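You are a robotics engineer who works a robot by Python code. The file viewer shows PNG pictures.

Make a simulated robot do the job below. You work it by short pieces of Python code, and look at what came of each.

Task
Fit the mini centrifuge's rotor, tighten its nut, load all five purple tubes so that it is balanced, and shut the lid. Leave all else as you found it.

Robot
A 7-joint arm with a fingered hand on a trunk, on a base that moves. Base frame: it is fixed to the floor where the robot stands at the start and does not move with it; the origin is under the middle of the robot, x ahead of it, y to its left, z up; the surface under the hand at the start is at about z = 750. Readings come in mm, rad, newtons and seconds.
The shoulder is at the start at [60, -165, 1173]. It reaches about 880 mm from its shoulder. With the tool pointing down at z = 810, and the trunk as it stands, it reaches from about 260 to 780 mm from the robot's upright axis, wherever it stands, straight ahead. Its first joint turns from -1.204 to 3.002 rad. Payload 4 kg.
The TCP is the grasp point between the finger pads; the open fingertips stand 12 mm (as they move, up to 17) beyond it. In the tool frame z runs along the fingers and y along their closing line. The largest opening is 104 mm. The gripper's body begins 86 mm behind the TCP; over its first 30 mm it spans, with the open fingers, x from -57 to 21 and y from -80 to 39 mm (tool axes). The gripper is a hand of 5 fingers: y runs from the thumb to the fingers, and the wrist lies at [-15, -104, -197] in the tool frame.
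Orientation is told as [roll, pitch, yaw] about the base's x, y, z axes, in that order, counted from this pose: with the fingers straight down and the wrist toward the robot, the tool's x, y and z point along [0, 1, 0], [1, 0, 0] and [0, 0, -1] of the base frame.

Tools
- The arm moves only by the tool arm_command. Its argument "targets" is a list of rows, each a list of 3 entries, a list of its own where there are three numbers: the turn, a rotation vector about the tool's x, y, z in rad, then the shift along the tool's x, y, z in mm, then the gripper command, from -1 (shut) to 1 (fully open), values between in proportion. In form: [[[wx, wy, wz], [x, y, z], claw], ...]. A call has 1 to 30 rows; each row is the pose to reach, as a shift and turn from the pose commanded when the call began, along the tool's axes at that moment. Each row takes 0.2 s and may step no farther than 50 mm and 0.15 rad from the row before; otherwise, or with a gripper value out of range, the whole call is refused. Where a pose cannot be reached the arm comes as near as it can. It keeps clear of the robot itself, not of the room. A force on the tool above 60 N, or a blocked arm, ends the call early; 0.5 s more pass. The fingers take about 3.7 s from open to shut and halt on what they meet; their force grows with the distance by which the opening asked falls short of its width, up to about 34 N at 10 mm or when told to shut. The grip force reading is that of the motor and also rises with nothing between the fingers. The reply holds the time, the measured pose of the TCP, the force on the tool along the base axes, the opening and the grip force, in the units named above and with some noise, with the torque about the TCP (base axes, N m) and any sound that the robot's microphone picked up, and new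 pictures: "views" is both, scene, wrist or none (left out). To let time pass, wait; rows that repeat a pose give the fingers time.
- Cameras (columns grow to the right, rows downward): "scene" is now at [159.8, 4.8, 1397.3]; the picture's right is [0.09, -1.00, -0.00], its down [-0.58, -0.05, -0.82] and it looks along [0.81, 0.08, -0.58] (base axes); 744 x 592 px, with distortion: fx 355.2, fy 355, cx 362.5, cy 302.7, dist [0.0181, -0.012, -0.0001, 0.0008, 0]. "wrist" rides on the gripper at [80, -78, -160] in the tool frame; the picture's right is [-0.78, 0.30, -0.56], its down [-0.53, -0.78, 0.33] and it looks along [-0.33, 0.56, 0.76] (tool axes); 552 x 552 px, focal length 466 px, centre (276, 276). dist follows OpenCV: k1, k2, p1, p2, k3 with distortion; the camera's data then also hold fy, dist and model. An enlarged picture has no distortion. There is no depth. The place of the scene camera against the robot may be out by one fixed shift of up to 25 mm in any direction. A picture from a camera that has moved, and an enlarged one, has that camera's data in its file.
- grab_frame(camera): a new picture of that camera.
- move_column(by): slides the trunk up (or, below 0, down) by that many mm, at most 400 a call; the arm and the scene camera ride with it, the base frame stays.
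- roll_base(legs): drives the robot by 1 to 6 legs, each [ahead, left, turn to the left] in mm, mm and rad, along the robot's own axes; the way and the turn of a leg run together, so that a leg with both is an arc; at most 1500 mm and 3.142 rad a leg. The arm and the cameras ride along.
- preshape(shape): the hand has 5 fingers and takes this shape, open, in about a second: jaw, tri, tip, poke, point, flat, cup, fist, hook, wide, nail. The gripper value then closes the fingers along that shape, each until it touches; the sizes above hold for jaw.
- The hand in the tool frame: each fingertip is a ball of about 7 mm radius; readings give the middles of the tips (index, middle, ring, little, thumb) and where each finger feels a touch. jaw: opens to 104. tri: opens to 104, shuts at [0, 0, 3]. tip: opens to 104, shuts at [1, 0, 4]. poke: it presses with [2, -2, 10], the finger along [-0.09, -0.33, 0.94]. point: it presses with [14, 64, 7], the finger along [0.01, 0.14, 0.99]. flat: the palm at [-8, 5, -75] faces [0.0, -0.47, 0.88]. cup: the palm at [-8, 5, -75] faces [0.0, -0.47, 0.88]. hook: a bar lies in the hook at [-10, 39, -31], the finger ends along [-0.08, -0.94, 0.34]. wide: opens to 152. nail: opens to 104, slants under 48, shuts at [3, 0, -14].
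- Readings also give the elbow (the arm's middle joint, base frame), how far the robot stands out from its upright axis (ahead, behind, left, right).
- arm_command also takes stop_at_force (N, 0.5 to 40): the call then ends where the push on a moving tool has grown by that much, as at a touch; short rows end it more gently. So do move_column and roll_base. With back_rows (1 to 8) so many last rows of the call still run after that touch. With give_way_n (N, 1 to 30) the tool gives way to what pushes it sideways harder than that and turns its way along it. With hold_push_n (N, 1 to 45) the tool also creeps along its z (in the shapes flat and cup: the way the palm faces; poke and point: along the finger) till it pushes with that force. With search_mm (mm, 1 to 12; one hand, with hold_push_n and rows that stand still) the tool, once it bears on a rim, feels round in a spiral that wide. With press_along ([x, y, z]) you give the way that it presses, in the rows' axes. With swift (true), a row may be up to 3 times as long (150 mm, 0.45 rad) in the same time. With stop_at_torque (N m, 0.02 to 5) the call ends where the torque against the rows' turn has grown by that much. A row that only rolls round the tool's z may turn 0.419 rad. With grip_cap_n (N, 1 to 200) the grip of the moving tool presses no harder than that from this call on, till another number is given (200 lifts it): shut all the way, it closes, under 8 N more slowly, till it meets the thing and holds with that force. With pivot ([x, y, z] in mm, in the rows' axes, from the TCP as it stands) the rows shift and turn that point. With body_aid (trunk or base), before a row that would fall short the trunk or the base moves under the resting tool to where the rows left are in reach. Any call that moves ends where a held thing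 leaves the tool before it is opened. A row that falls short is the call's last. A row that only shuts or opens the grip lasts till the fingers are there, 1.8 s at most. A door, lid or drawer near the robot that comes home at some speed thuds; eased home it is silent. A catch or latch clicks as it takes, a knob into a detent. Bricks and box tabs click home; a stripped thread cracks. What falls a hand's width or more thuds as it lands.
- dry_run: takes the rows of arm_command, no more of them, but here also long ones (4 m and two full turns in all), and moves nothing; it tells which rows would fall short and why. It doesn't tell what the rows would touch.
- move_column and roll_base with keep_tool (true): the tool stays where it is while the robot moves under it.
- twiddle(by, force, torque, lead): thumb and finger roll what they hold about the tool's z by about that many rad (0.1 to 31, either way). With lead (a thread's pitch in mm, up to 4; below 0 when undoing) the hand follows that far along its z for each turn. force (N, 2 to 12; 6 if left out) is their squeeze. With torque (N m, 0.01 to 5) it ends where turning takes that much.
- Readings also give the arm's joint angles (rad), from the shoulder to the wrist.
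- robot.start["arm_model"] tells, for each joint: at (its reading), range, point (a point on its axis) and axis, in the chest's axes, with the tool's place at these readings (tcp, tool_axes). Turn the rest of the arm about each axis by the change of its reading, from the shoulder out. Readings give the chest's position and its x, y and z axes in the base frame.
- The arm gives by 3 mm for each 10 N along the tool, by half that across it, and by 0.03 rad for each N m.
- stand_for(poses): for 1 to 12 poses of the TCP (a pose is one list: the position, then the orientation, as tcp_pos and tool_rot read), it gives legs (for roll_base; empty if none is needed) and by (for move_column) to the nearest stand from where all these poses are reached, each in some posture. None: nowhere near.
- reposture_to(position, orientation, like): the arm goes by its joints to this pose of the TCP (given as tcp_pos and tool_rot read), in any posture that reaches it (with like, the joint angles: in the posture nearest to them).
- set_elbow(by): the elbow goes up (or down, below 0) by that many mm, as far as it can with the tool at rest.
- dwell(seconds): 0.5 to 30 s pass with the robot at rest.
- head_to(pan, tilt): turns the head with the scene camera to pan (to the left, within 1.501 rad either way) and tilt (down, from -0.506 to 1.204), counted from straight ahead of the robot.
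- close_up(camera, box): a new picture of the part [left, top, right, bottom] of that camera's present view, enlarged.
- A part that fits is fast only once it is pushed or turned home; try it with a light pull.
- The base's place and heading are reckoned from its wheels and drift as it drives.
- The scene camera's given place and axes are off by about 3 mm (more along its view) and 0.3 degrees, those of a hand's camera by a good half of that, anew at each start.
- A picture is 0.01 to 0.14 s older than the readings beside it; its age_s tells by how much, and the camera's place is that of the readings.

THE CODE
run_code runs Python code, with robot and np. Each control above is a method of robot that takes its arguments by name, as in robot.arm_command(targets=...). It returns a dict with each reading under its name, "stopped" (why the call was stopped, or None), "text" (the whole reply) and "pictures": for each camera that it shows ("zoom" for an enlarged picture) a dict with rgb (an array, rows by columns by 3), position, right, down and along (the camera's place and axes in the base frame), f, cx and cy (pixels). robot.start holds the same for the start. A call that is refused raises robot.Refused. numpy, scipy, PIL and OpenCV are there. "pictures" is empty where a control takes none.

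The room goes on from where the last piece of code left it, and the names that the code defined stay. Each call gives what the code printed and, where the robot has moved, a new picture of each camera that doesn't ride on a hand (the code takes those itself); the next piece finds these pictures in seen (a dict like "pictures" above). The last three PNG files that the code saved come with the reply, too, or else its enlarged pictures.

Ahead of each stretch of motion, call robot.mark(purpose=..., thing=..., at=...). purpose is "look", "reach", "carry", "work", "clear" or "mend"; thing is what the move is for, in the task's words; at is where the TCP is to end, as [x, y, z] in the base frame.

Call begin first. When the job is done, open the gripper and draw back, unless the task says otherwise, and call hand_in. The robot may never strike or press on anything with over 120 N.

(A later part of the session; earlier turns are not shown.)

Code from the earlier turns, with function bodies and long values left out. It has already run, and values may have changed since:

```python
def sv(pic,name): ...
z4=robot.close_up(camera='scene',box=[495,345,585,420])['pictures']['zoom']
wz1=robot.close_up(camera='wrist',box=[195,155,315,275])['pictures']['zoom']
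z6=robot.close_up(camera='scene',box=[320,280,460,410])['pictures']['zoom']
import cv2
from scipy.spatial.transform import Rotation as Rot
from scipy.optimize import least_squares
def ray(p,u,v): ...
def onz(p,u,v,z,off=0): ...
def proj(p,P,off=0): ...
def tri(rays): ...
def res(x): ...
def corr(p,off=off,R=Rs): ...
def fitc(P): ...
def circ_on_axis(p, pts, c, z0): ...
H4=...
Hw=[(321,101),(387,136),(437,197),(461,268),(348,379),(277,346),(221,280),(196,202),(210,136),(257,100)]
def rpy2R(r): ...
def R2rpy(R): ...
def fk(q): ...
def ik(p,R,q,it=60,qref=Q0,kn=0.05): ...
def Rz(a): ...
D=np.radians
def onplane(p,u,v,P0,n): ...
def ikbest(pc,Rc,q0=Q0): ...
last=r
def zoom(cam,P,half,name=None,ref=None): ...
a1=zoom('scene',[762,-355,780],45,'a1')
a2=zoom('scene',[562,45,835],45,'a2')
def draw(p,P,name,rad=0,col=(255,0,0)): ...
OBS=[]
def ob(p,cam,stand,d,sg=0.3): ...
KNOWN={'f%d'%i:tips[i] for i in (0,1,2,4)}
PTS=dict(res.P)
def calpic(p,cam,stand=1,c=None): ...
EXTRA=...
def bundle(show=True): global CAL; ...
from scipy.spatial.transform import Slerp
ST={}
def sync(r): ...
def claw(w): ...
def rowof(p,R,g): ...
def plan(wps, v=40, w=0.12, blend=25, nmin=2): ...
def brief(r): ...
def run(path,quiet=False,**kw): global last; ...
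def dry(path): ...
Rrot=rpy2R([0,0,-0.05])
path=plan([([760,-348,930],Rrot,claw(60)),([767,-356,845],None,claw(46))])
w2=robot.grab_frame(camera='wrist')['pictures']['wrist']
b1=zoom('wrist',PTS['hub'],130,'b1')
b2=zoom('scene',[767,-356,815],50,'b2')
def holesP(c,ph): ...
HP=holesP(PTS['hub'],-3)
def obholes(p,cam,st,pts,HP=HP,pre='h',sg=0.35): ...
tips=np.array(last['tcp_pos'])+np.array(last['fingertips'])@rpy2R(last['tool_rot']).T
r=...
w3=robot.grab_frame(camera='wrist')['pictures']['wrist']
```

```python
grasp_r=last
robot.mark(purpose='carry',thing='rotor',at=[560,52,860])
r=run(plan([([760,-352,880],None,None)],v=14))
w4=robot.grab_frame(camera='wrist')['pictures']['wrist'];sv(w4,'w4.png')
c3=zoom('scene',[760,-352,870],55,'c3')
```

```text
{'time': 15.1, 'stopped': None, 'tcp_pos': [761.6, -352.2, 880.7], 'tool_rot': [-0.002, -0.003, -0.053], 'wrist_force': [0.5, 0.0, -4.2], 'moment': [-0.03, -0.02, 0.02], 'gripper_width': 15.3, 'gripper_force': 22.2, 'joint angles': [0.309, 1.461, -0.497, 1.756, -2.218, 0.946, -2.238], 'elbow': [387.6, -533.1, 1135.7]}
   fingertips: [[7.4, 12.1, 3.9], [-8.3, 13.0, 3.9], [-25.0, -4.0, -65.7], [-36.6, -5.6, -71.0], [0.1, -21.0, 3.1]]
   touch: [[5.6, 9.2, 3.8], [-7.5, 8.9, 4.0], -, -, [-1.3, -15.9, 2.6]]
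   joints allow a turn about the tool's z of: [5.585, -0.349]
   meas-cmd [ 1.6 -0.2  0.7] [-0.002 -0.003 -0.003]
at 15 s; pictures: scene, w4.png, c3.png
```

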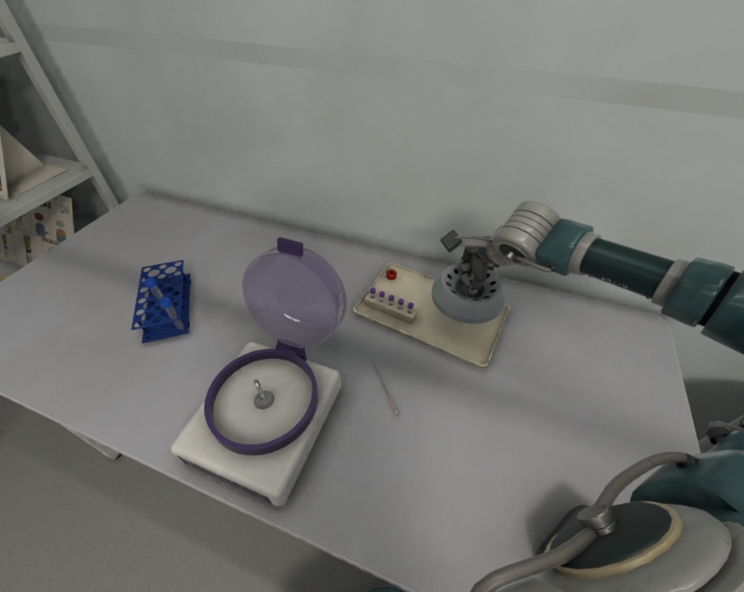

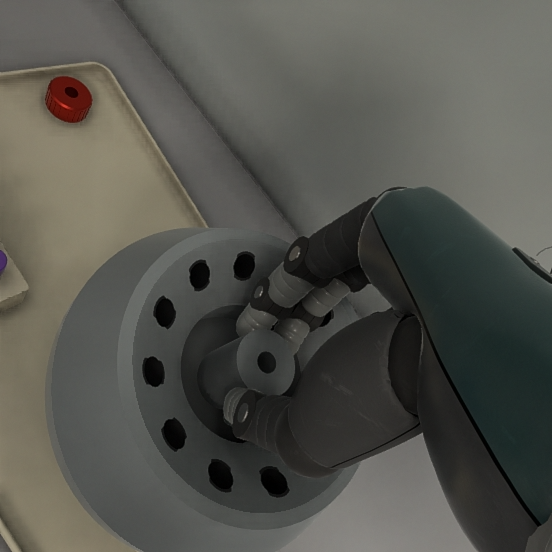

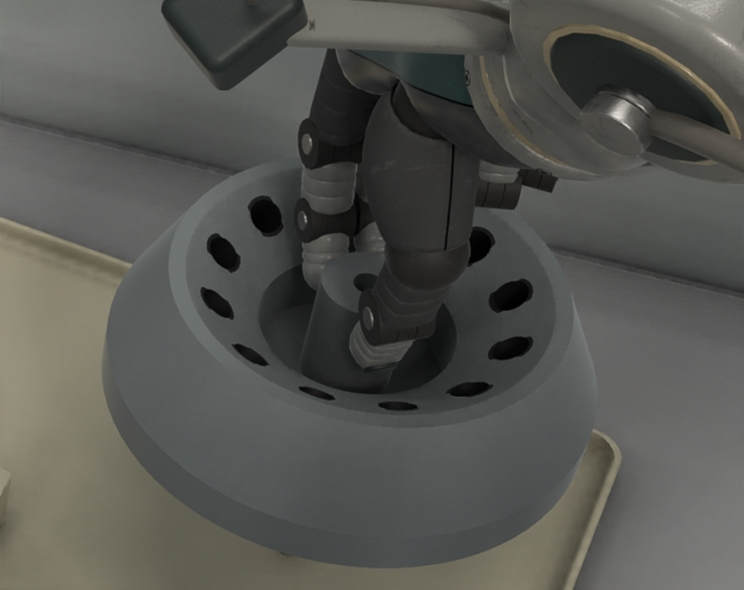

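```python
l1=zoom('scene',[690,-5,925],80,'l1')
c4=zoom('wrist',[760,-345,875],150,'c4')
SP=PTS['sptip'][:2];ang=D(-24.8)
ua=np.array([np.cos(ang),np.sin(ang),0]);ub=np.array([-np.sin(ang),np.cos(ang),0]);uz=np.array([0,0,1.])
z6c=calpic(z6,'scene',0)
for n,uv in dict(tabtop=(423,55),tabbot=(412,108),hinge=(337,505),hinge2=(342,480)).items():
    P=onplane(z6c,*uv,np.r_[SP,0],ub);print(n,P,(P[:2]-SP)@ua[:2])
Hh=np.r_[SP,833]+103*ua
th=D(107);ul=-np.cos(th)*ua+np.sin(th)*uz;un=np.sin(th)*ua+np.cos(th)*uz
t=np.linspace(0,2*np.pi,40)[:,None]
LID=np.r_[Hh+101*ul+94*(np.cos(t)*ul+np.sin(t)*ub),Hh+101*ul+55*un+65*(np.cos(t)*ul+np.sin(t)*ub)]
draw(calpic(l1,'scene'),LID,'l1d');draw(z6c,LID,'z6d')
```

```text
tabtop [ 705.668  -15.912 1044.132] 161.75000074545275
tabbot [ 699.028  -12.844 1022.321] 154.4351720647577
hinge [650.754   9.462 833.674] 101.25721162963904
hinge2 [654.365   7.794 846.489] 105.23483488989298
at 15 s; pictures: c4.png, l1d.png, z6d.png
```

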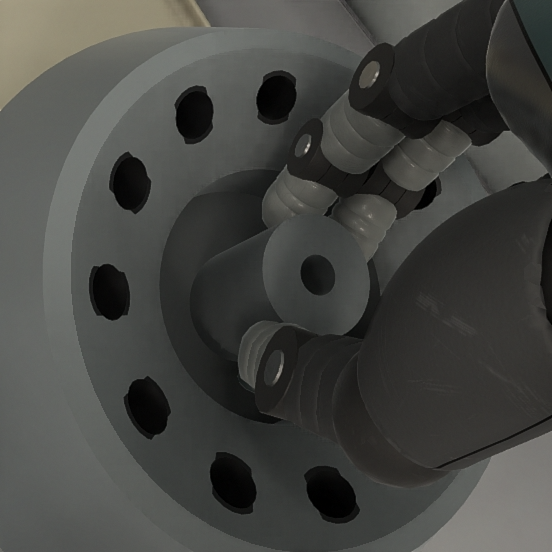

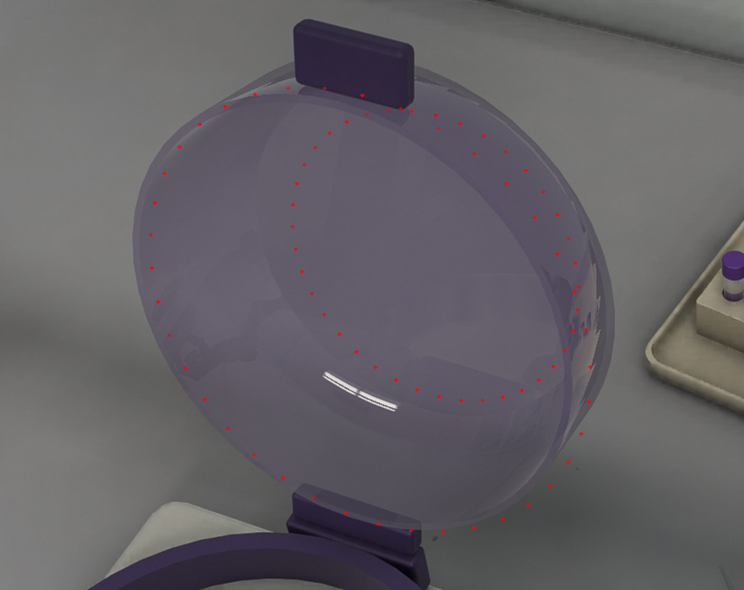

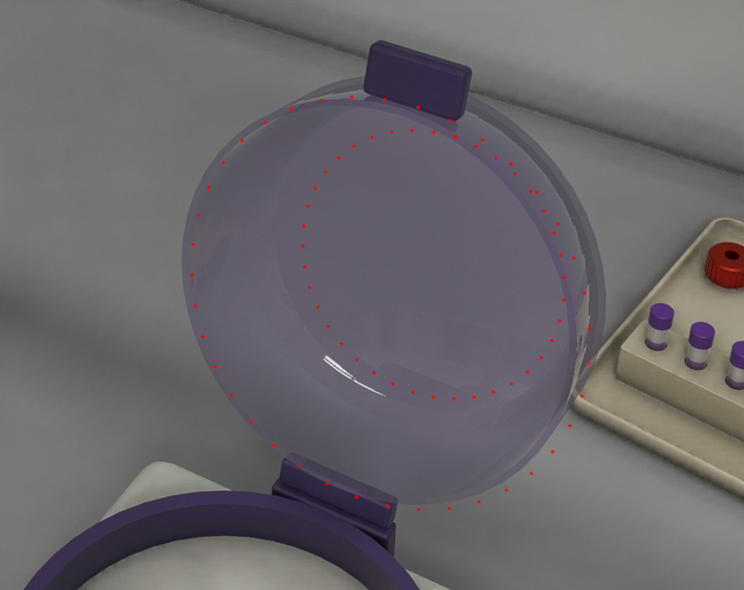

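```python
Rsp=rpy2R([0,0,0.3])
path=plan([([640,-300,930],rpy2R([0,0,0.05]),None),([525,-210,942],rpy2R([0,0,0.17]),None),([536,-49,942],Rsp,None)],v=28,blend=50)
dry(path)
r=run(path)
w5=robot.grab_frame(camera='wrist')['pictures']['wrist'];sv(w5,'w5.png')
d1=zoom('wrist',[559,52,850],70,'d1')
d2=zoom('scene',[545,0,880],75,'d2')
```

```text
would fall short: row 10, 11, 12, 13, 14, 15, 16, 17, 18 (row 10: joint 4 at its end (1 is at the shoulder); short by 17.0 mm and 0.017 rad; another posture of the arm reaches the last pose; with body_aid the robot looks for a place from which the rows are in reach)
fingertips at the last pose, as now bent (base frame): [[546.0, -38.0, 936.0], [552.0, -54.0, 936.0], [540.0, -74.0, 1006.0], [542.0, -86.0, 1011.0], [517.0, -55.0, 937.0]]
{'time': 17.6, 'stopped': None, 'tcp_pos': [567.3, -243.9, 937.5], 'tool_rot': [0.001, 0.004, 0.124], 'wrist_force': [0.7, 0.7, -4.1], 'moment': [0.02, -0.03, 0.01], 'gripper_width': 14.9, 'gripper_force': 22.0, 'joint angles': [0.311, 1.852, -0.609, 2.517, -2.342, 1.0, -1.693], 'elbow': [350.7, -541.2, 1255.2]}
   fingertips: [[7.4, 12.1, 3.9], [-8.3, 13.0, 3.9], [-25.0, -4.0, -65.7], [-36.6, -5.6, -71.0], [0.1, -21.0, 3.1]]
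   touch: [[5.6, 9.5, 3.6], [-7.4, 8.7, 3.7], -, -, [-0.6, -16.1, 2.7]]
   out of reach, approached as far as the arm can: row 10 (row 10: joint 4 at its end (1 is at the shoulder); short by 20.0 mm and 0.017 rad)
   joints allow a turn about the tool's z of: [0.0, -1.92]
   meas-cmd [  31.3 -194.9   -4.5] [ 0.     0.004 -0.176]
at 18 s; pictures: scene, w5.png, d1.png, d2.png
```

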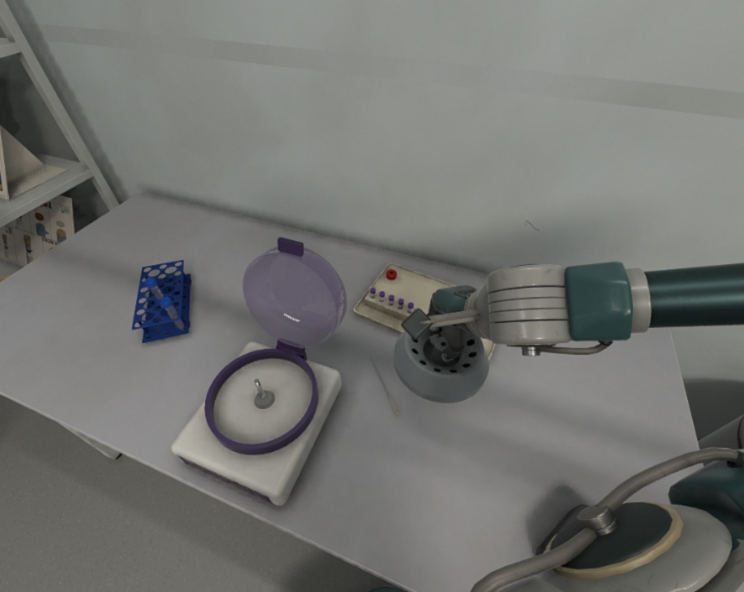

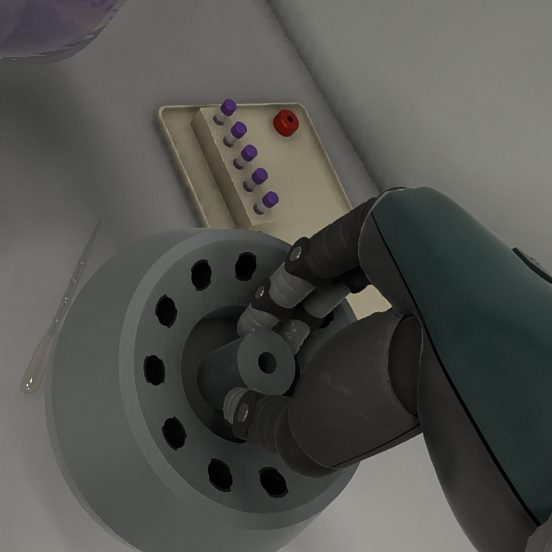

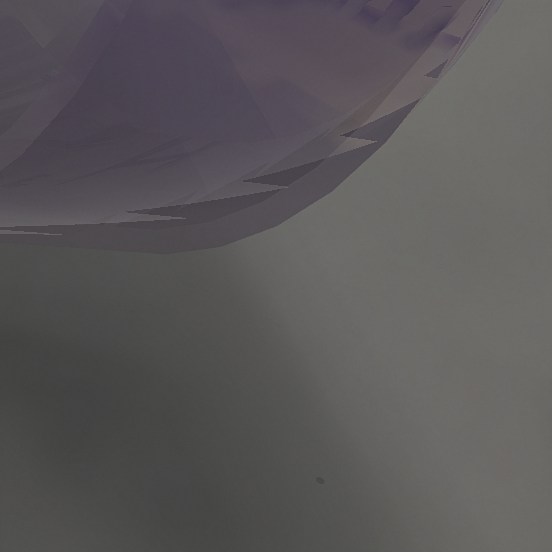

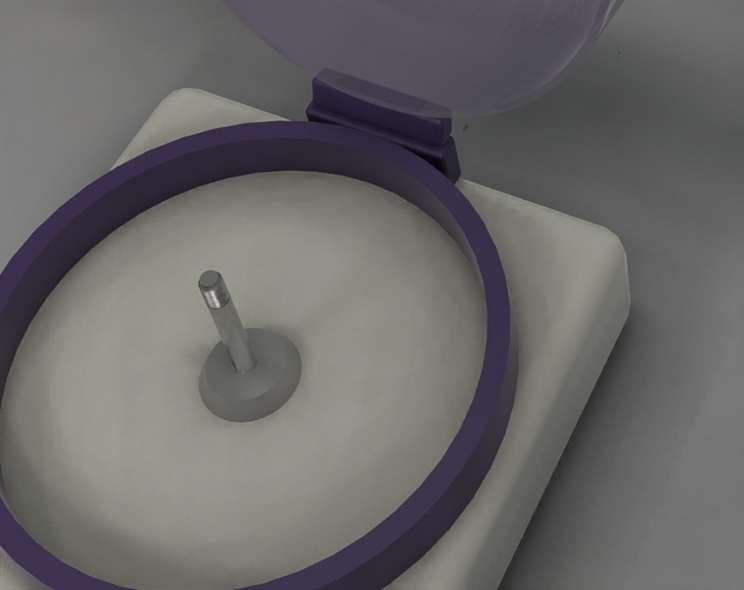

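```python
sync(last)
_run=run
def run(path,quiet=False,**kw):
    r=_run(path,quiet,**kw)
    if 'out of reach' in r['text']: sync(r); r['stopped']=r['stopped'] or 'short'
    return r
def dry(path,show=True):
    if len(path)>30: path=[path[i] for i in np.linspace(0,len(path)-1,30).astype(int)]
    t=robot.dry_run(targets=[rowof(*x) for x in path])['text'].split('\n')[0]
    if show: print('dry:',t)
    return t.startswith('every row')
l1c=calpic(l1,'scene')
rimA=[(133,240),(165,140),(275,95),(400,122),(500,195),(560,290),(572,370),(550,470),(440,529),(300,495),(200,412),(150,325)]
rimB=[(182,260),(215,155),(330,99),(450,130),(530,205),(572,330),(545,445),(425,504),(290,460),(210,365)]
def lidframe(x):
    th=x[3];ul=-np.cos(th)*ua+np.sin(th)*uz;un=np.sin(th)*ua+np.cos(th)*uz
    return np.r_[SP,0]+x[0]*ua+x[1]*uz,ul,un
def f(x):
    C,ul,un=lidframe(x)
    return [np.linalg.norm(onplane(p,u,v,C,un)-C)-x[2] for p,pts in ((l1c,rimA),(z6c,rimB)) for u,v in pts]
sl=least_squares(f,[125,930,93,D(105)]);print(sl.x,np.degrees(sl.x[3]),np.abs(sl.fun).max())
C,ul,un=lidframe(sl.x)
LID=np.concatenate([C+h*un+rr*(np.cos(t)*ul+np.sin(t)*ub) for h,rr in ((0,94),(15,94),(30,94),(45,92),(60,88),(60,60),(60,30))]+[C+l*ul+b*ub+h*un for l in (95,118) for b in np.array([[[-22]],[[0]],[[22]]]) for h in (0,10)])
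print('edge',C-94*ub)
Rsp=rpy2R([0,0,0.9])
path=plan([([556,-215,940],rpy2R([0,0,0.6]),None),([530,-140,940],rpy2R([0,0,0.9]),None),([528,-51,940],Rsp,None)],v=28,blend=30)
dry(path)
print([round(float(np.min(np.linalg.norm((LID-p)[(LID[:,2]>885)&(LID[:,2]<960),:2],axis=1))),0) for p,_,_ in path])
```

```text
[122.842 938.216  92.228   1.842] 105.51118020138443 2.622896906056127
edge [630.92  -84.923 938.216]
dry: every row is in reach
[169.0, 166.0, 160.0, 155.0, 146.0, 133.0, 120.0, 109.0, 101.0, 97.0, 97.0, 98.0]
at 18 s; pictures: scene
```

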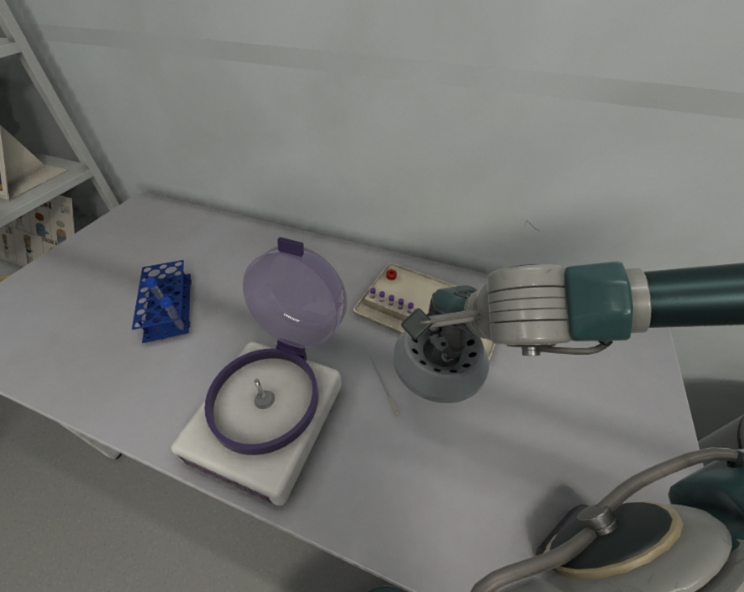

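```python
r=run(path)
w5=robot.grab_frame(camera='wrist')['pictures']['wrist'];sv(w5,'w5.png')
d1=zoom('wrist',[559,52,860],55,'d1')
d2=zoom('scene',[540,-10,900],85,'d2')
```

```text
{'time': 21.3, 'stopped': None, 'tcp_pos': [529.8, -50.3, 939.2], 'tool_rot': [-0.005, -0.004, 0.907], 'wrist_force': [-0.5, -1.5, -4.7], 'moment': [-0.02, 0.0, 0.03], 'gripper_width': 14.7, 'gripper_force': 21.8, 'joint angles': [0.539, 0.918, -0.546, 2.438, -2.257, 1.501, -2.585], 'elbow': [445.7, -426.3, 999.2]}
   fingertips: [[10.0, 11.9, 4.5], [-9.7, 11.7, 4.8], [-25.0, -4.0, -65.7], [-36.6, -5.6, -71.0], [-1.0, -20.3, 3.4]]
   touch: [[6.3, 8.1, 4.0], [-5.8, 8.7, 3.9], -, -, [-1.3, -16.1, 3.8]]
   joints allow a turn about the tool's z of: [0.698, -0.349]
   meas-cmd [ 1.8  0.7 -0.8] [ 0.    -0.006  0.007]
at 21 s; pictures: scene, w5.png, d1.png, d2.png
```

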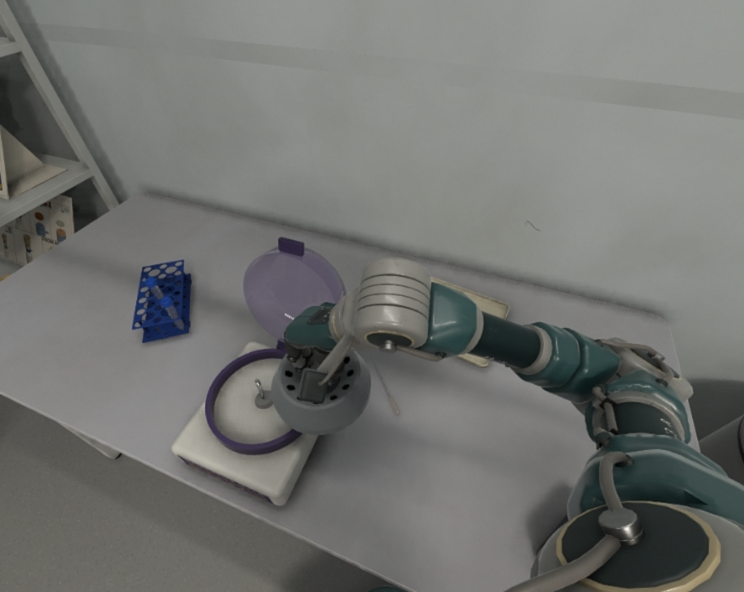

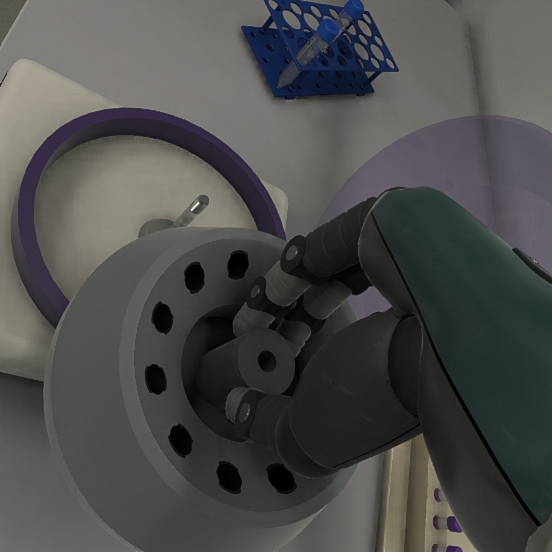

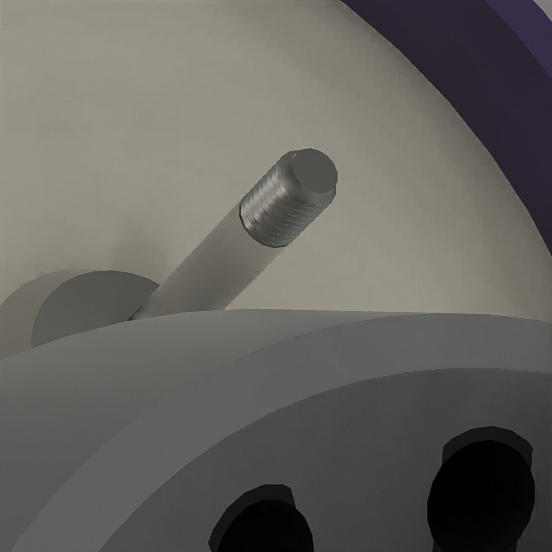

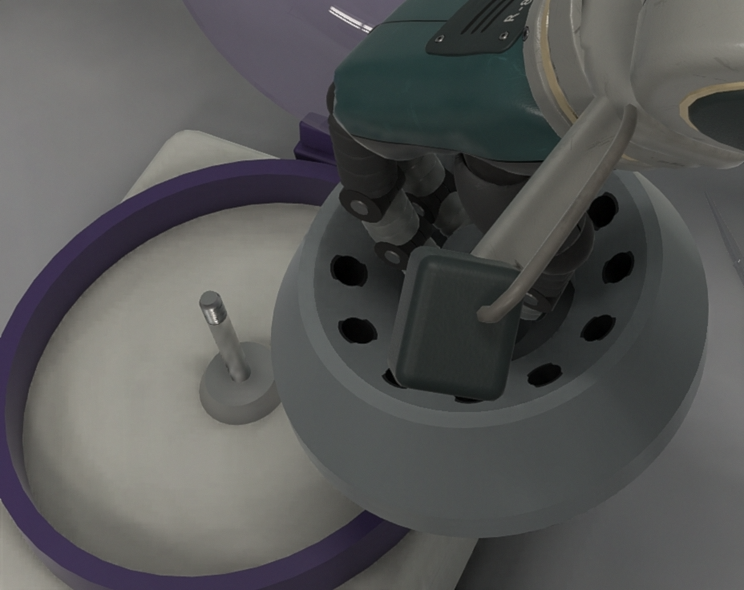

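```python
d3=robot.close_up(camera='wrist',box=[90,220,400,530])['pictures']['zoom'];sv(d3,'d3.png')
def blob(p,u,v,rad=32,frac=0.72):
    g=cv2.GaussianBlur(p['rgb'].astype(np.float32).mean(2),(0,0),0.8)
    u0,v0=max(0,int(u-rad)),max(0,int(v-rad));sub=g[v0:int(v+rad),u0:int(u+rad)]
    bg=np.median(np.r_[sub[0],sub[-1],sub[:,0],sub[:,-1]])
    m=(sub<bg*frac).astype(np.uint8)
    n,lab,stt,cen=cv2.connectedComponentsWithStats(m)
    k=lab[int(v)-v0,int(u)-u0]
    return tuple((cen[k]+[u0+.5,v0+.5]).round(1))
g=[( (u-90)*552/310,(v-220)*552/310) for u,v in [(238,263),(194,277),(162,318),(155,379),(181,441),(229,477),(281,478)]]
hd3=[blob(d3,*q,rad=40) for q in g];print(hd3)
hd2=[blob(d2,*q,rad=24) for q in [(349,271),(357,330),(544,375),(598,328),(619,267)]];print(hd2)
print([blob(b1,*q,rad=40) for q in [(236,97),(377,183),(406,266),(271,480),(173,469),(92,398),(60,290),(84,185),(151,117)]])
```

```text
[(np.float64(269.0), np.float64(88.8)), (np.float64(186.0), np.float64(102.6)), (np.float64(129.1), np.float64(174.9)), (np.float64(117.0), np.float64(283.8)), (np.float64(162.0), np.float64(392.9)), (np.float64(247.8), np.float64(458.7)), (np.float64(340.7), np.float64(460.6))]
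[(np.float64(351.9), np.float64(270.2)), (np.float64(357.8), np.float64(330.7)), (np.float64(544.7), np.float64(374.6)), (np.float64(598.0), np.float64(328.2)), (np.float64(618.1), np.float64(267.7))]
[(np.float64(236.1), np.float64(96.9)), (np.float64(376.6), np.float64(183.3)), (np.float64(406.8), np.float64(266.8)), (np.float64(270.6), np.float64(480.7)), (np.float64(173.0), np.float64(469.3)), (np.float64(92.7), np.float64(398.1)), (np.float64(59.9), np.float64(290.3)), (np.float64(84.4), np.float64(185.9)), (np.float64(151.4), np.float64(117.1))]
at 21 s; pictures: d3.png
```

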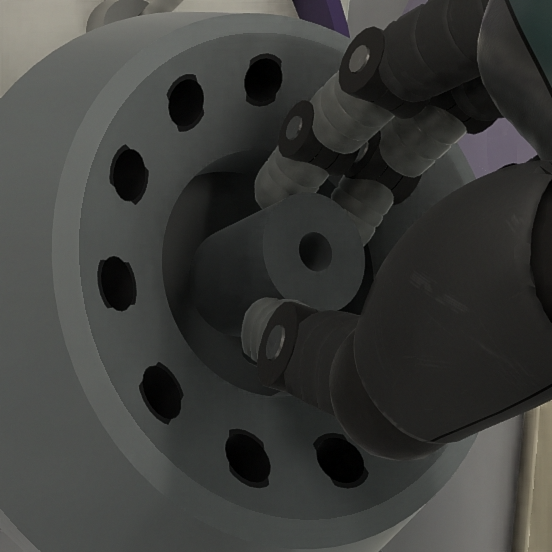

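```python
hd3[0]=(264,78.5);hd2[0]=(349,271)
# rotor model from PnP in b1 (level), as a check
def rotor_pts(x,rr=44.9,dz=-6.6):
    R=Rot.from_rotvec([x[3],x[4],0]).as_matrix()
    return x[:3]+np.array([[rr*np.cos(x[5]+D(30*k)),rr*np.sin(x[5]+D(30*k)),dz] for k in range(12)]+[[0,0,0]])@R.T,R
def fit_rotor(views,x0,circles=(),level=None):
    def f(x):
        P,R=rotor_pts(x);r=[]
        for p,pts,sg in views:
            uv=proj(p,P);sc=np.linalg.norm(x[:3]-p['position'])/p['f']
            for q in pts:
                k=np.argmin(np.linalg.norm(uv-q,axis=1));r+=list((uv[k]-q)*sc/sg)
        for p,pts,rad,dz,sg in circles:
            Cc=x[:3]+R[:,2]*dz
            r+=[(np.linalg.norm(onplane(p,u,v,Cc,R[:,2])-Cc)-rad)/sg for u,v in pts]
        if level: r+=[x[3]/level,x[4]/level]
        return r
    best=min((least_squares(f,np.r_[x0,0,0,D(ph)],x_scale=[1,1,1,.02,.02,.02]) for ph in (0,10,20)),key=lambda s:s.cost)
    print('rotor',best.x[:3].round(2),'tilt',best.x[3:5].round(4),'phase',round(np.degrees(best.x[5])%30,2),'rms',np.sqrt(np.mean(best.fun**2)).round(2))
    return best.x
fit_rotor([(calpic(b1,'wrist'),[(236,97),(377,183),(406.8,266.8),(271,480),(173,469),(92.7,398),(60,290),(84.4,185.9),(151,117),(265,273)],.2)],PTS['hub'])
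x=fit_rotor([(calpic(d3,'wrist'),hd3+[(315.5,251.5)],.2)],[528,-53,941])
x=fit_rotor([(calpic(d3,'wrist'),hd3+[(315.5,251.5)],.2),(calpic(d2,'scene'),hd2,.4)],x[:3])
HP2=rotor_pts(x)[0][:12]
ob(d1,'wrist',1,dict(sptip=(315,171)),0.2)
ob(d2,'scene',1,dict(sptip=(210,299)),0.3)
n0=len(OBS)
obholes(d3,'wrist',1,hd3,HP2,'j',.25);obholes(d2,'scene',1,hd2,HP2,'j')
js=sorted(set(o[3] for o in OBS[n0:]))
for k in js:PTS[k]=HP2[int(k[1:])]
# rigidity: same chord lengths as on the tray
def rigid(P):
    rr=np.mean([np.linalg.norm(P['h%d'%k]-P['h%d'%(k+6)]) for k in (0,1,4,5)])/2
    out=[]
    for pre,ks in (('j',[int(k[1:]) for k in js]),('h',list(range(12)))):
        for i,a in enumerate(ks):
            for b in ks[i+1:]:
                if (b-a)%12 in (1,3,5,7,9,11): out.append((np.linalg.norm(P[pre+str(a)]-P[pre+str(b)])-2*rr*abs(np.sin(D(15*(b-a)))))/0.1)
    return out
EXTRA.append(rigid)
bundle()
x=fit_rotor([(calpic(d3,'wrist'),hd3+[(315.5,251.5)],.2),(calpic(d2,'scene'),hd2,.4)],x[:3])
P,R=rotor_pts(x)
def ring(x,rad,dz,n=60):
    R=rotor_pts(x)[1];t=np.linspace(0,2*np.pi,n)
    return x[:3]+np.c_[rad*np.cos(t),rad*np.sin(t),dz+0*t]@R.T
M=np.r_[P,ring(x,75,-42.7),ring(x,75,-32),ring(x,59.3,0),ring(x,29.7,-17),ring(x,14,0,20)]
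draw(calpic(d2,'scene'),M,'d2d');draw(calpic(w5,'wrist'),M,'w5d')
```

```text
rotor [ 765.11 -354.4   798.24] tilt [-0.     0.001] phase 27.26 rms 0.28
rotor [529.49 -51.33 942.75] tilt [-0.011  0.006] phase 26.93 rms 0.27
rotor [529.83 -51.7  942.53] tilt [-0.013  0.002] phase 26.84 rms 3.48
hub [ 764.3 -354.5  798.2] +- [1.  0.8 1.6]
nut [ 920.5 -213.8  769.2] +- [1.9 0.8 1.9]
t1 [ 830.9 -158.4  801.2] +- [1.8 0.7 1.9]
t2 [ 818.  -178.5  801.2] +- [1.7 0.7 1.9]
t3 [ 804.9 -198.8  801.1] +- [1.7 0.7 1.9]
t4 [ 792.  -219.1  801.1] +- [1.6 0.7 1.9]
t5 [ 779.1 -239.3  801.1] +- [1.6 0.7 1.9]
blk [ 759.7 -243.7  776.1] +- [1.8 0.8 2.2]
blkb [ 760.2 -244.1  752.1] +- [2.2 0.8 2.7]
blk2 [ 826.7 -139.2  776.1] +- [2.  0.7 2.2]
sptip [557.   54.3 880.8] +- [1.3 0.9 1.8]
spcol [557.   54.3 822.7] +- [1.3 0.9 2.1]
spbase [557.   54.3 814.6] +- [1.3 0.9 2.1]
h0 [ 809.4 -356.7  791.5] +- [1.1 0.8 1.5]
h1 [ 804.5 -333.9  791.4] +- [1.1 0.8 1.5]
h2 [ 788.8 -316.6  791.2] +- [1.1 0.7 1.5]
h3 [ 766.6 -309.5  791.6] +- [1.  0.7 1.5]
h4 [ 743.8 -314.4  791.7] +- [1.  0.7 1.5]
h5 [ 726.5 -330.1  791.8] +- [0.9 0.7 1.5]
h6 [ 719.4 -352.3  791.5] +- [0.9 0.7 1.5]
h7 [ 724.3 -375.1  791.6] +- [0.9 0.7 1.5]
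h8 [ 740.  -392.4  791.4] +- [0.9 0.8 1.5]
h9 [ 762.2 -399.5  791.1] +- [0.9 0.8 1.5]
h10 [ 785.  -394.6  791.3] +- [1.  0.8 1.5]
h11 [ 802.3 -378.9  791.3] +- [1.  0.8 1.5]
j3 [531.6  -7.2 935.8] +- [1.2 0.7 1.5]
j4 [508.8 -12.  935.9] +- [1.2 0.7 1.5]
j5 [491.4 -27.6 936.3] +- [1.1 0.6 1.6]
j6 [484.2 -49.8 936.6] +- [1.1 0.6 1.7]
j7 [489.  -72.6 937.1] +- [1.1 0.6 1.7]
j8 [504.6 -90.  936.9] +- [1.1 0.5 1.6]
j9 [526.8 -97.2 936.8] +- [1.1 0.5 1.6]
CAL [-4.355 -2.738 12.965 -0.003 -0.003 -0.003  2.364  2.872 -1.562  0.003  0.     0.001  0.641 -1.348  0.005]
rms 0.3731299782077527 []
rotor [528.84 -52.03 943.49] tilt [-0.01   0.008] phase 27.0 rms 0.56
at 21 s; pictures: d2d.png, w5d.png
```

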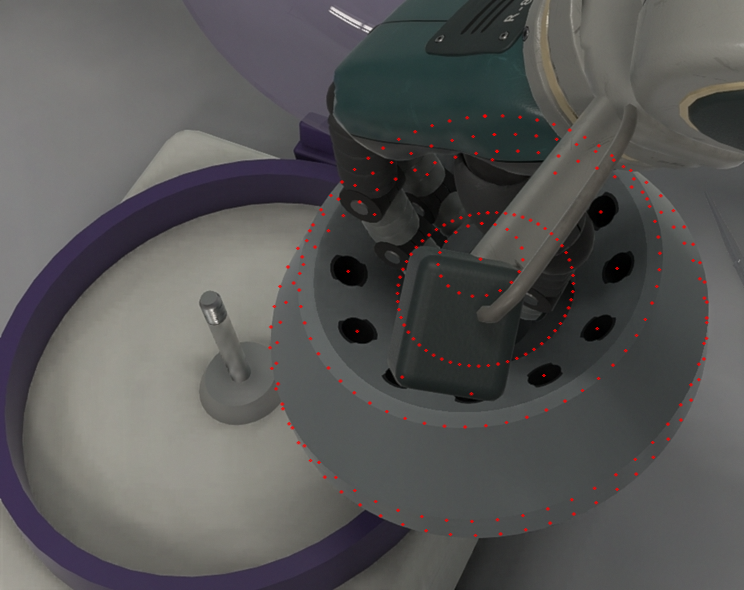

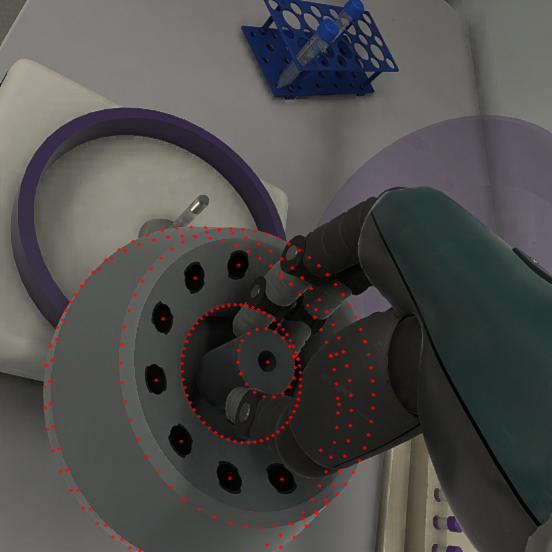

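```python
CAMT=None
def toolpose_from_pic(p):
    # tool pose that belongs to a wrist picture
    A=np.c_[p['right'],p['down'],p['along']]
    R=A@CAMA.T
    return np.array(p['position'])-R@CAMP,R
pw=robot.start['pictures']['wrist'];Rt=rpy2R(robot.start['tool_rot'])
CAMA=Rt.T@np.c_[pw['right'],pw['down'],pw['along']];CAMP=Rt.T@(pw['position']-np.array(robot.start['tcp_pos']))
print(CAMP,toolpose_from_pic(d3)[0])
sync(last)
dR=Rot.from_rotvec([0.010,-0.007,0]).as_matrix()
rel=dR@(x[:3]-ST['p'])
SPT=PTS['sptip'].copy()
tgt=SPT+[0,0,42.7+7]-rel
path=plan([(tgt+[-3,-10,10],dR@ST['R'],None),(tgt,None,None)],v=22,blend=10)
if dry(path): r=run(path)
e3=robot.close_up(camera='wrist',box=[90,220,400,530])['pictures']['zoom'];sv(e3,'e3.png')
w6=robot.grab_frame(camera='wrist')['pictures']['wrist'];sv(w6,'w6.png')
e2=zoom('scene',[557,54,870],75,'e2')
```

```text
[  80.36   -76.379 -160.273] [528.777 -49.785 939.181]
dry: every row is in reach
{'time': 23.4, 'stopped': None, 'tcp_pos': [559.5, 55.0, 924.8], 'tool_rot': [-0.005, -0.013, 0.899], 'wrist_force': [-0.5, 0.7, -4.4], 'moment': [0.01, 0.01, 0.0], 'gripper_width': 13.9, 'gripper_force': 22.1, 'joint angles': [0.731, 0.586, -0.77, 2.178, -2.456, 1.571, -2.574], 'elbow': [484.1, -315.7, 966.2]}
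   fingertips: [[10.0, 11.9, 4.5], [-8.7, 11.9, 3.8], [-25.0, -4.0, -65.7], [-36.6, -5.6, -71.0], [-0.3, -21.5, 2.7]]
   touch: [[7.3, 8.7, 5.1], [-5.4, 8.8, 4.1], -, -, [0.0, -16.0, 2.7]]
   joints allow a turn about the tool's z of: [0.698, -0.349]
   meas-cmd [ 1.508 -1.046 -1.464] [-0.003  0.001 -0.008]
at 23 s; pictures: scene, e3.png, w6.png, e2.png
```

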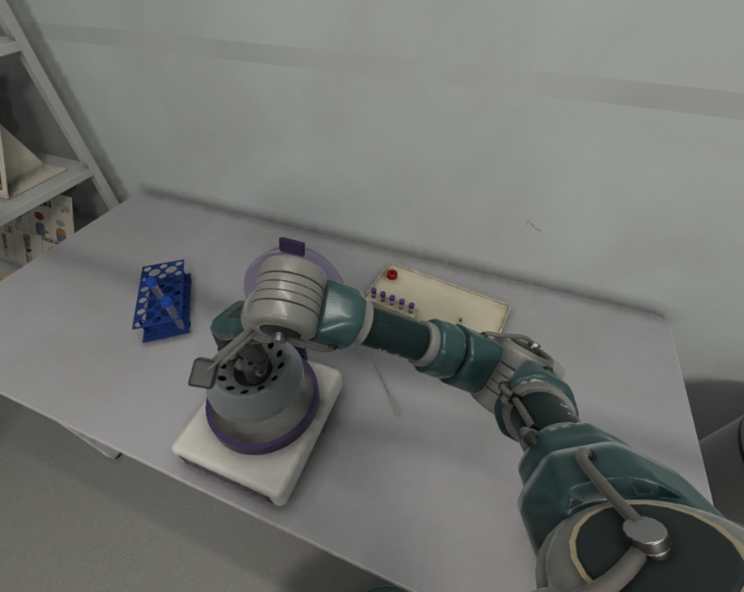

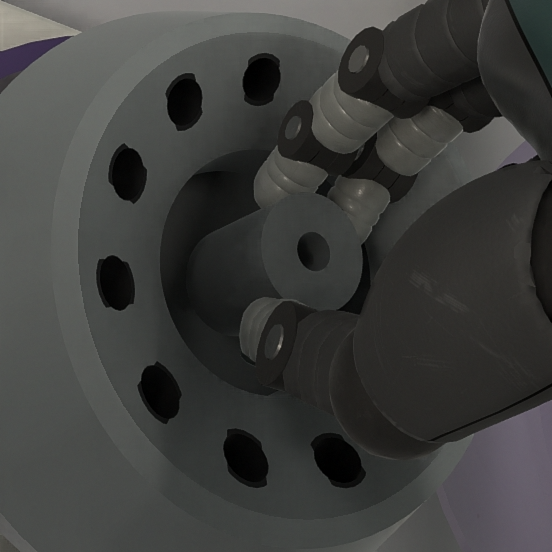

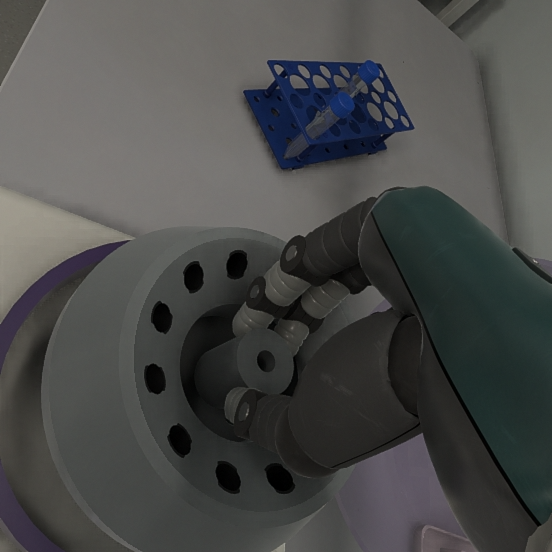

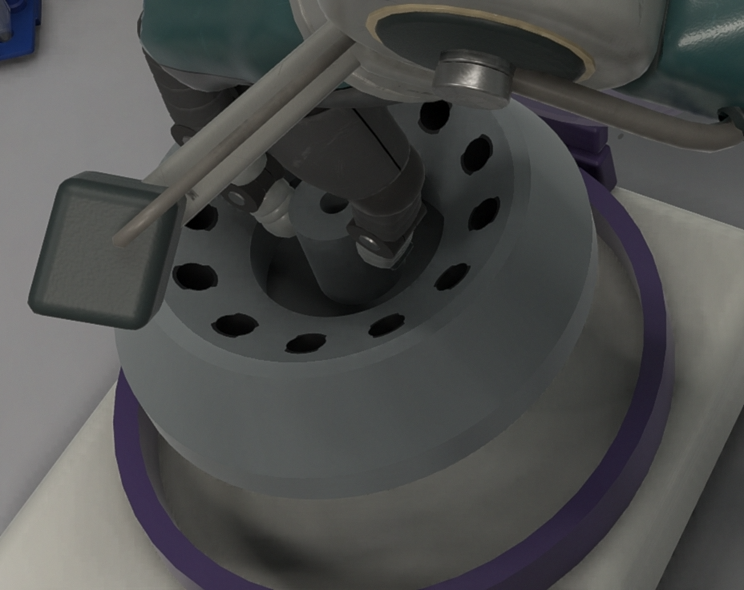

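```python
he2=[blob(e2,*q,rad=26) for q in [(196,277),(236,325),(306,343),(387,325),(453,277),(484,214),(478,154)]];print(np.array(he2))
he3=[(262,78.5)]+[blob(e3,*q,rad=38) for q in [(184,102),(127,174),(115,283),(160,392),(246,458),(339,460)]];print(np.array(he3))
x=fit_rotor([(calpic(e3,'wrist'),he3+[(313.5,251.5)],.2)],[557,54,930])
x=fit_rotor([(calpic(e3,'wrist'),he3+[(313.5,251.5)],.2),(calpic(e2,'scene'),he2,.3)],x[:3])
print(toolpose_from_pic(e3)[0],toolpose_from_pic(w6)[0],e2['position'],d2['position'],a2['position'])
```

```text
[[195.1 276.8]
 [235.1 325.3]
 [306.  343.6]
 [386.8 325.1]
 [452.  277.1]
 [483.9 213.9]
 [476.8 155.2]]
[[262.   78.5]
 [184.6 101.8]
 [127.7 174. ]
 [115.5 283.1]
 [160.4 392.6]
 [245.8 458.5]
 [338.1 460.4]]
rotor [558.1   54.05 929.63] tilt [0.001 0.015] phase 26.58 rms 0.2
rotor [558.06  54.05 929.52] tilt [0.001 0.017] phase 26.54 rms 0.5
[558.393  56.154 925.597] [558.393  56.154 925.597] [ 253.3  -94.5 1375.8] [ 252.9  -95.8 1375.9] [ 252.4  -97.1 1376.1]
at 23 s; pictures: none, as the robot has not moved
```

```python
p0=ST['p'].copy()
dR=Rot.from_rotvec([0,-0.010,0]).as_matrix()
path=[(p0+[-0.6,0.2,-2],dR@ST['R'],-1)]+[(p0+[-0.8,0.2,-z],dR@ST['R'],-1) for z in (4,6,8,10,12,15,19,24,29,34,39,44,49,54,58,61,63,65,67,69)]
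r=run(path,stop_at_force=5)
w6=robot.grab_frame(camera='wrist')['pictures']['wrist'];sv(w6,'w6.png')
e2=zoom('scene',[557,54,850],75,'e2')
```

```text
{'time': 28.0, 'stopped': "stopped in row 20: the force on the tool changed by as much as was asked; the commanded pose now lies on the row's line, as far along as the tool got", 'tcp_pos': [558.0, 55.2, 863.1], 'tool_rot': [-0.012, -0.022, 0.898], 'wrist_force': [3.4, 1.5, -2.6], 'moment': [0.05, -0.03, -0.03], 'gripper_width': 15.7, 'gripper_force': 22.1, 'joint angles': [0.639, 0.637, -0.873, 2.133, -2.573, 1.386, -2.559], 'elbow': [464.4, -337.5, 954.7]}
   fingertips: [[4.9, 14.2, 4.7], [-8.6, 11.6, 4.0], [-25.0, -4.0, -65.7], [-36.6, -5.6, -71.0], [-0.4, -19.4, 1.7]]
   touch: [[4.9, 10.3, 4.0], [-5.1, 9.5, 4.4], -, -, [-1.9, -15.0, 3.3]]
   joints allow a turn about the tool's z of: [5.585, -0.349]
   stopped in row 20: the force on the tool changed by as much as was asked; the commanded pose now lies on the row's line, as far along as the tool got
   meas-cmd [0. 0. 0.] [0. 0. 0.]
at 28 s; pictures: scene, w6.png, e2.png
```

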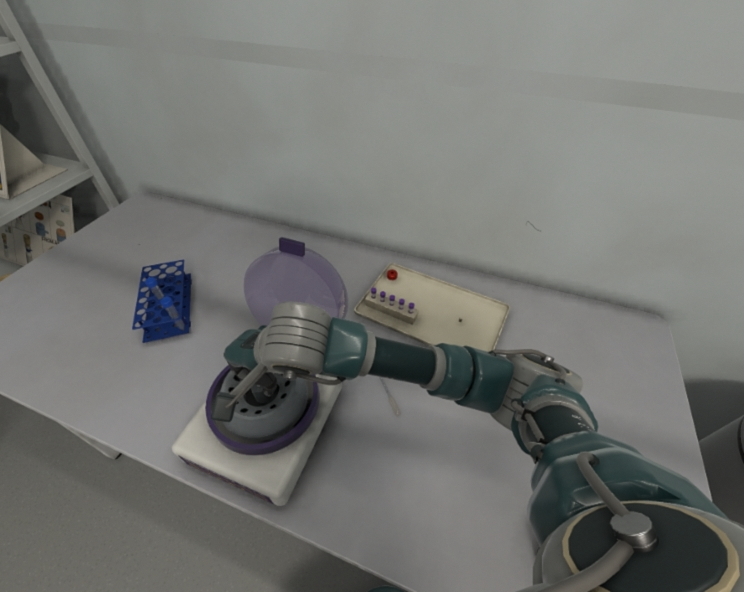

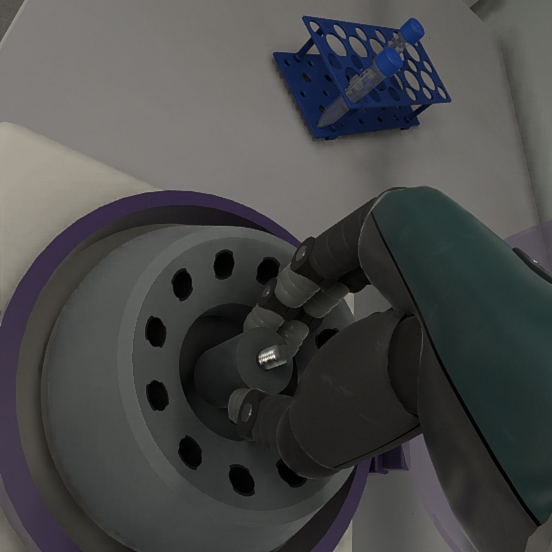

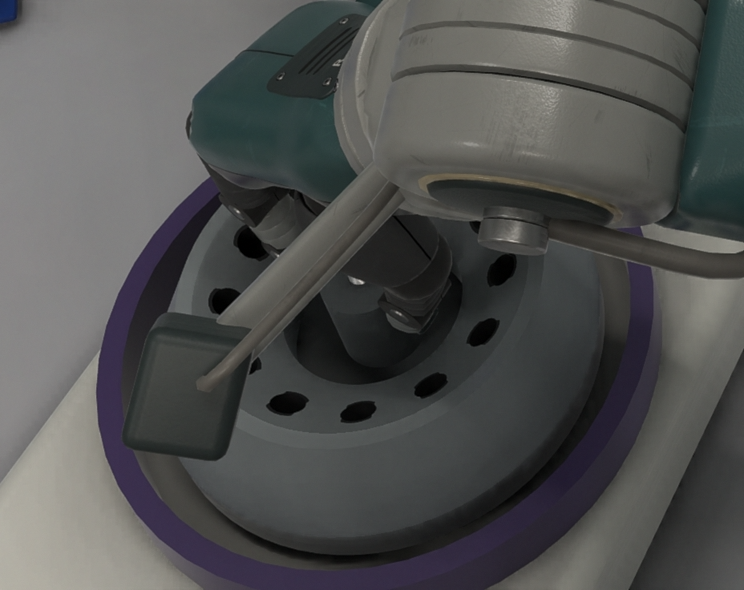

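```python
f0=zoom('wrist',SPT+[0,0,-10],50,'f0')
p0=ST['p'].copy()
robot.mark(purpose='work',thing='rotor',at=[558.5,55.5,859])
r=run([(p0+[min(1,z)*0.8,min(1,z)*0.3,-z],ST['R'],-1) for z in (1,2,3,4,5,6,7,8)],stop_at_force=8)
f1=zoom('wrist',SPT+[0,0,-10],50,'f1')
e3=robot.close_up(camera='wrist',box=[90,220,400,530])['pictures']['zoom'];sv(e3,'e3.png')
```

```text
{'time': 29.6, 'stopped': "stopped in row 6: the force on the tool changed by as much as was asked; the commanded pose now lies on the row's line, as far along as the tool got", 'tcp_pos': [559.1, 56.1, 862.4], 'tool_rot': [-0.012, -0.022, 0.898], 'wrist_force': [3.3, 1.0, -1.9], 'moment': [0.01, -0.02, -0.03], 'gripper_width': 15.9, 'gripper_force': 22.3, 'joint angles': [0.642, 0.637, -0.876, 2.131, -2.571, 1.386, -2.559], 'elbow': [469.7, -338.0, 952.8]}
   fingertips: [[4.9, 14.2, 4.7], [-9.8, 13.1, 4.1], [-25.0, -4.0, -65.7], [-36.6, -5.6, -71.0], [-0.8, -21.2, 2.9]]
   touch: [[4.8, 9.6, 3.6], [-4.3, 7.9, 4.9], -, -, [-1.6, -16.6, 2.8]]
   joints allow a turn about the tool's z of: [1.047, -0.349]
   stopped in row 6: the force on the tool changed by as much as was asked; the commanded pose now lies on the row's line, as far along as the tool got
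   meas-cmd [0. 0. 0.] [0. 0. 0.]
at 30 s; pictures: scene, f0.png, f1.png, e3.png
```

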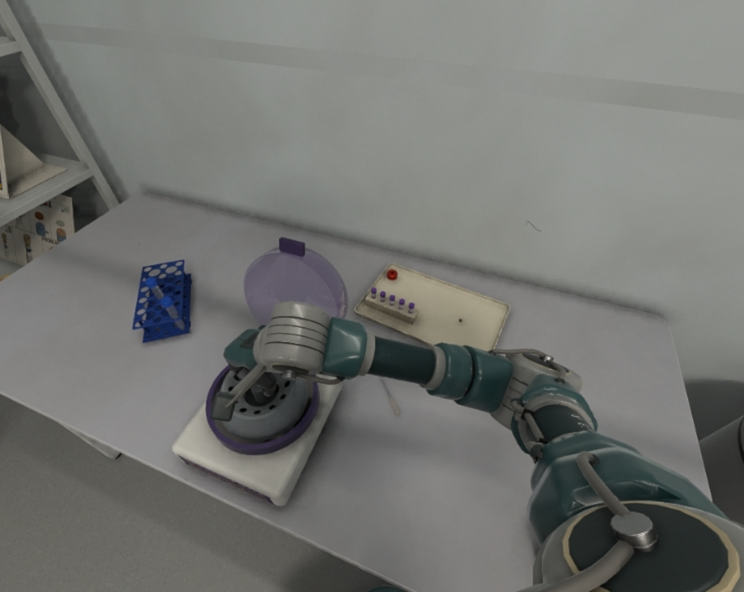

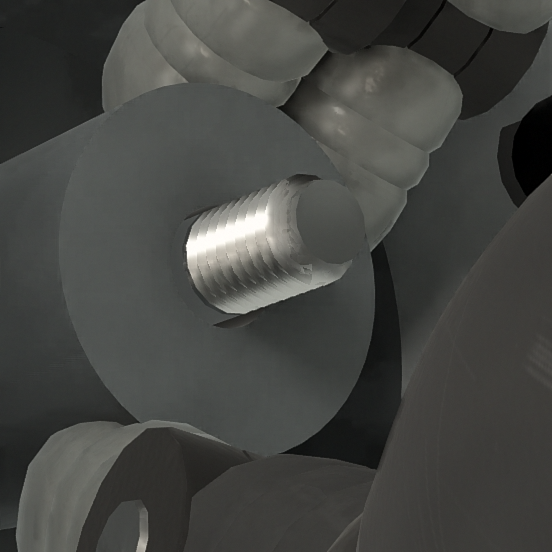

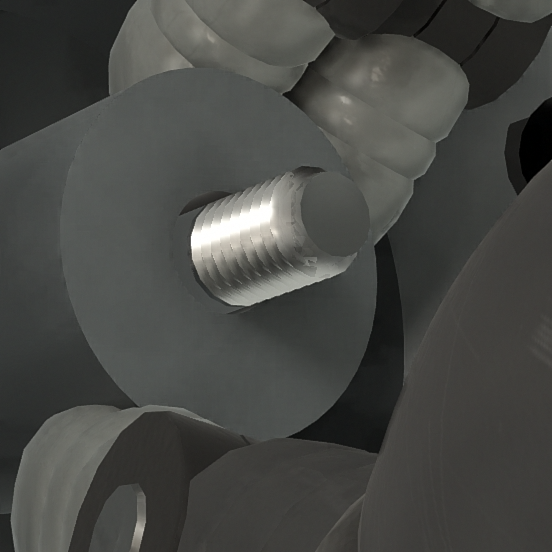

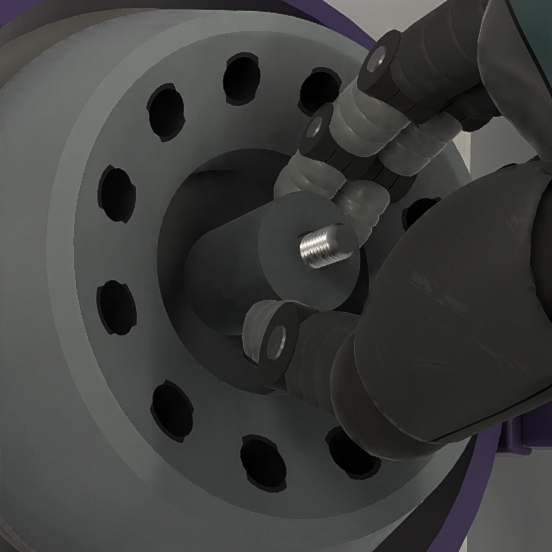

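```python
he3=[blob(e3,*q,rad=38) for q in [(241,78),(167,111),(117,194),(117,307),(172,410),(263,463)]];print(np.array(he3))
x=fit_rotor([(calpic(e3,'wrist'),he3,.2),(calpic(f1,'wrist'),[(219,253)],.2)],[557,54,868])
ob(f1,'wrist',1,dict(sptip=(335,214)),0.15)
print(onz(calpic(f1,'wrist'),335,214,880.8))
for z in (879,880,881,882):print(z,onz(calpic(f1,'wrist'),335,214,z))
g1=zoom('scene',[800,-300,760],85,'g1')
```

```text
[[241.9  79.1]
 [166.3 112.4]
 [116.7 194.8]
 [116.5 308. ]
 [172.7 411.1]
 [263.5 463.9]]
rotor [557.57  54.12 866.77] tilt [0.003 0.005] phase 3.09 rms 0.36
[557.661  53.889 880.8  ]
879 [559.094  54.067 879.   ]
880 [558.298  53.968 880.   ]
881 [557.502  53.869 881.   ]
882 [556.707  53.77  882.   ]
at 30 s; pictures: g1.png
```

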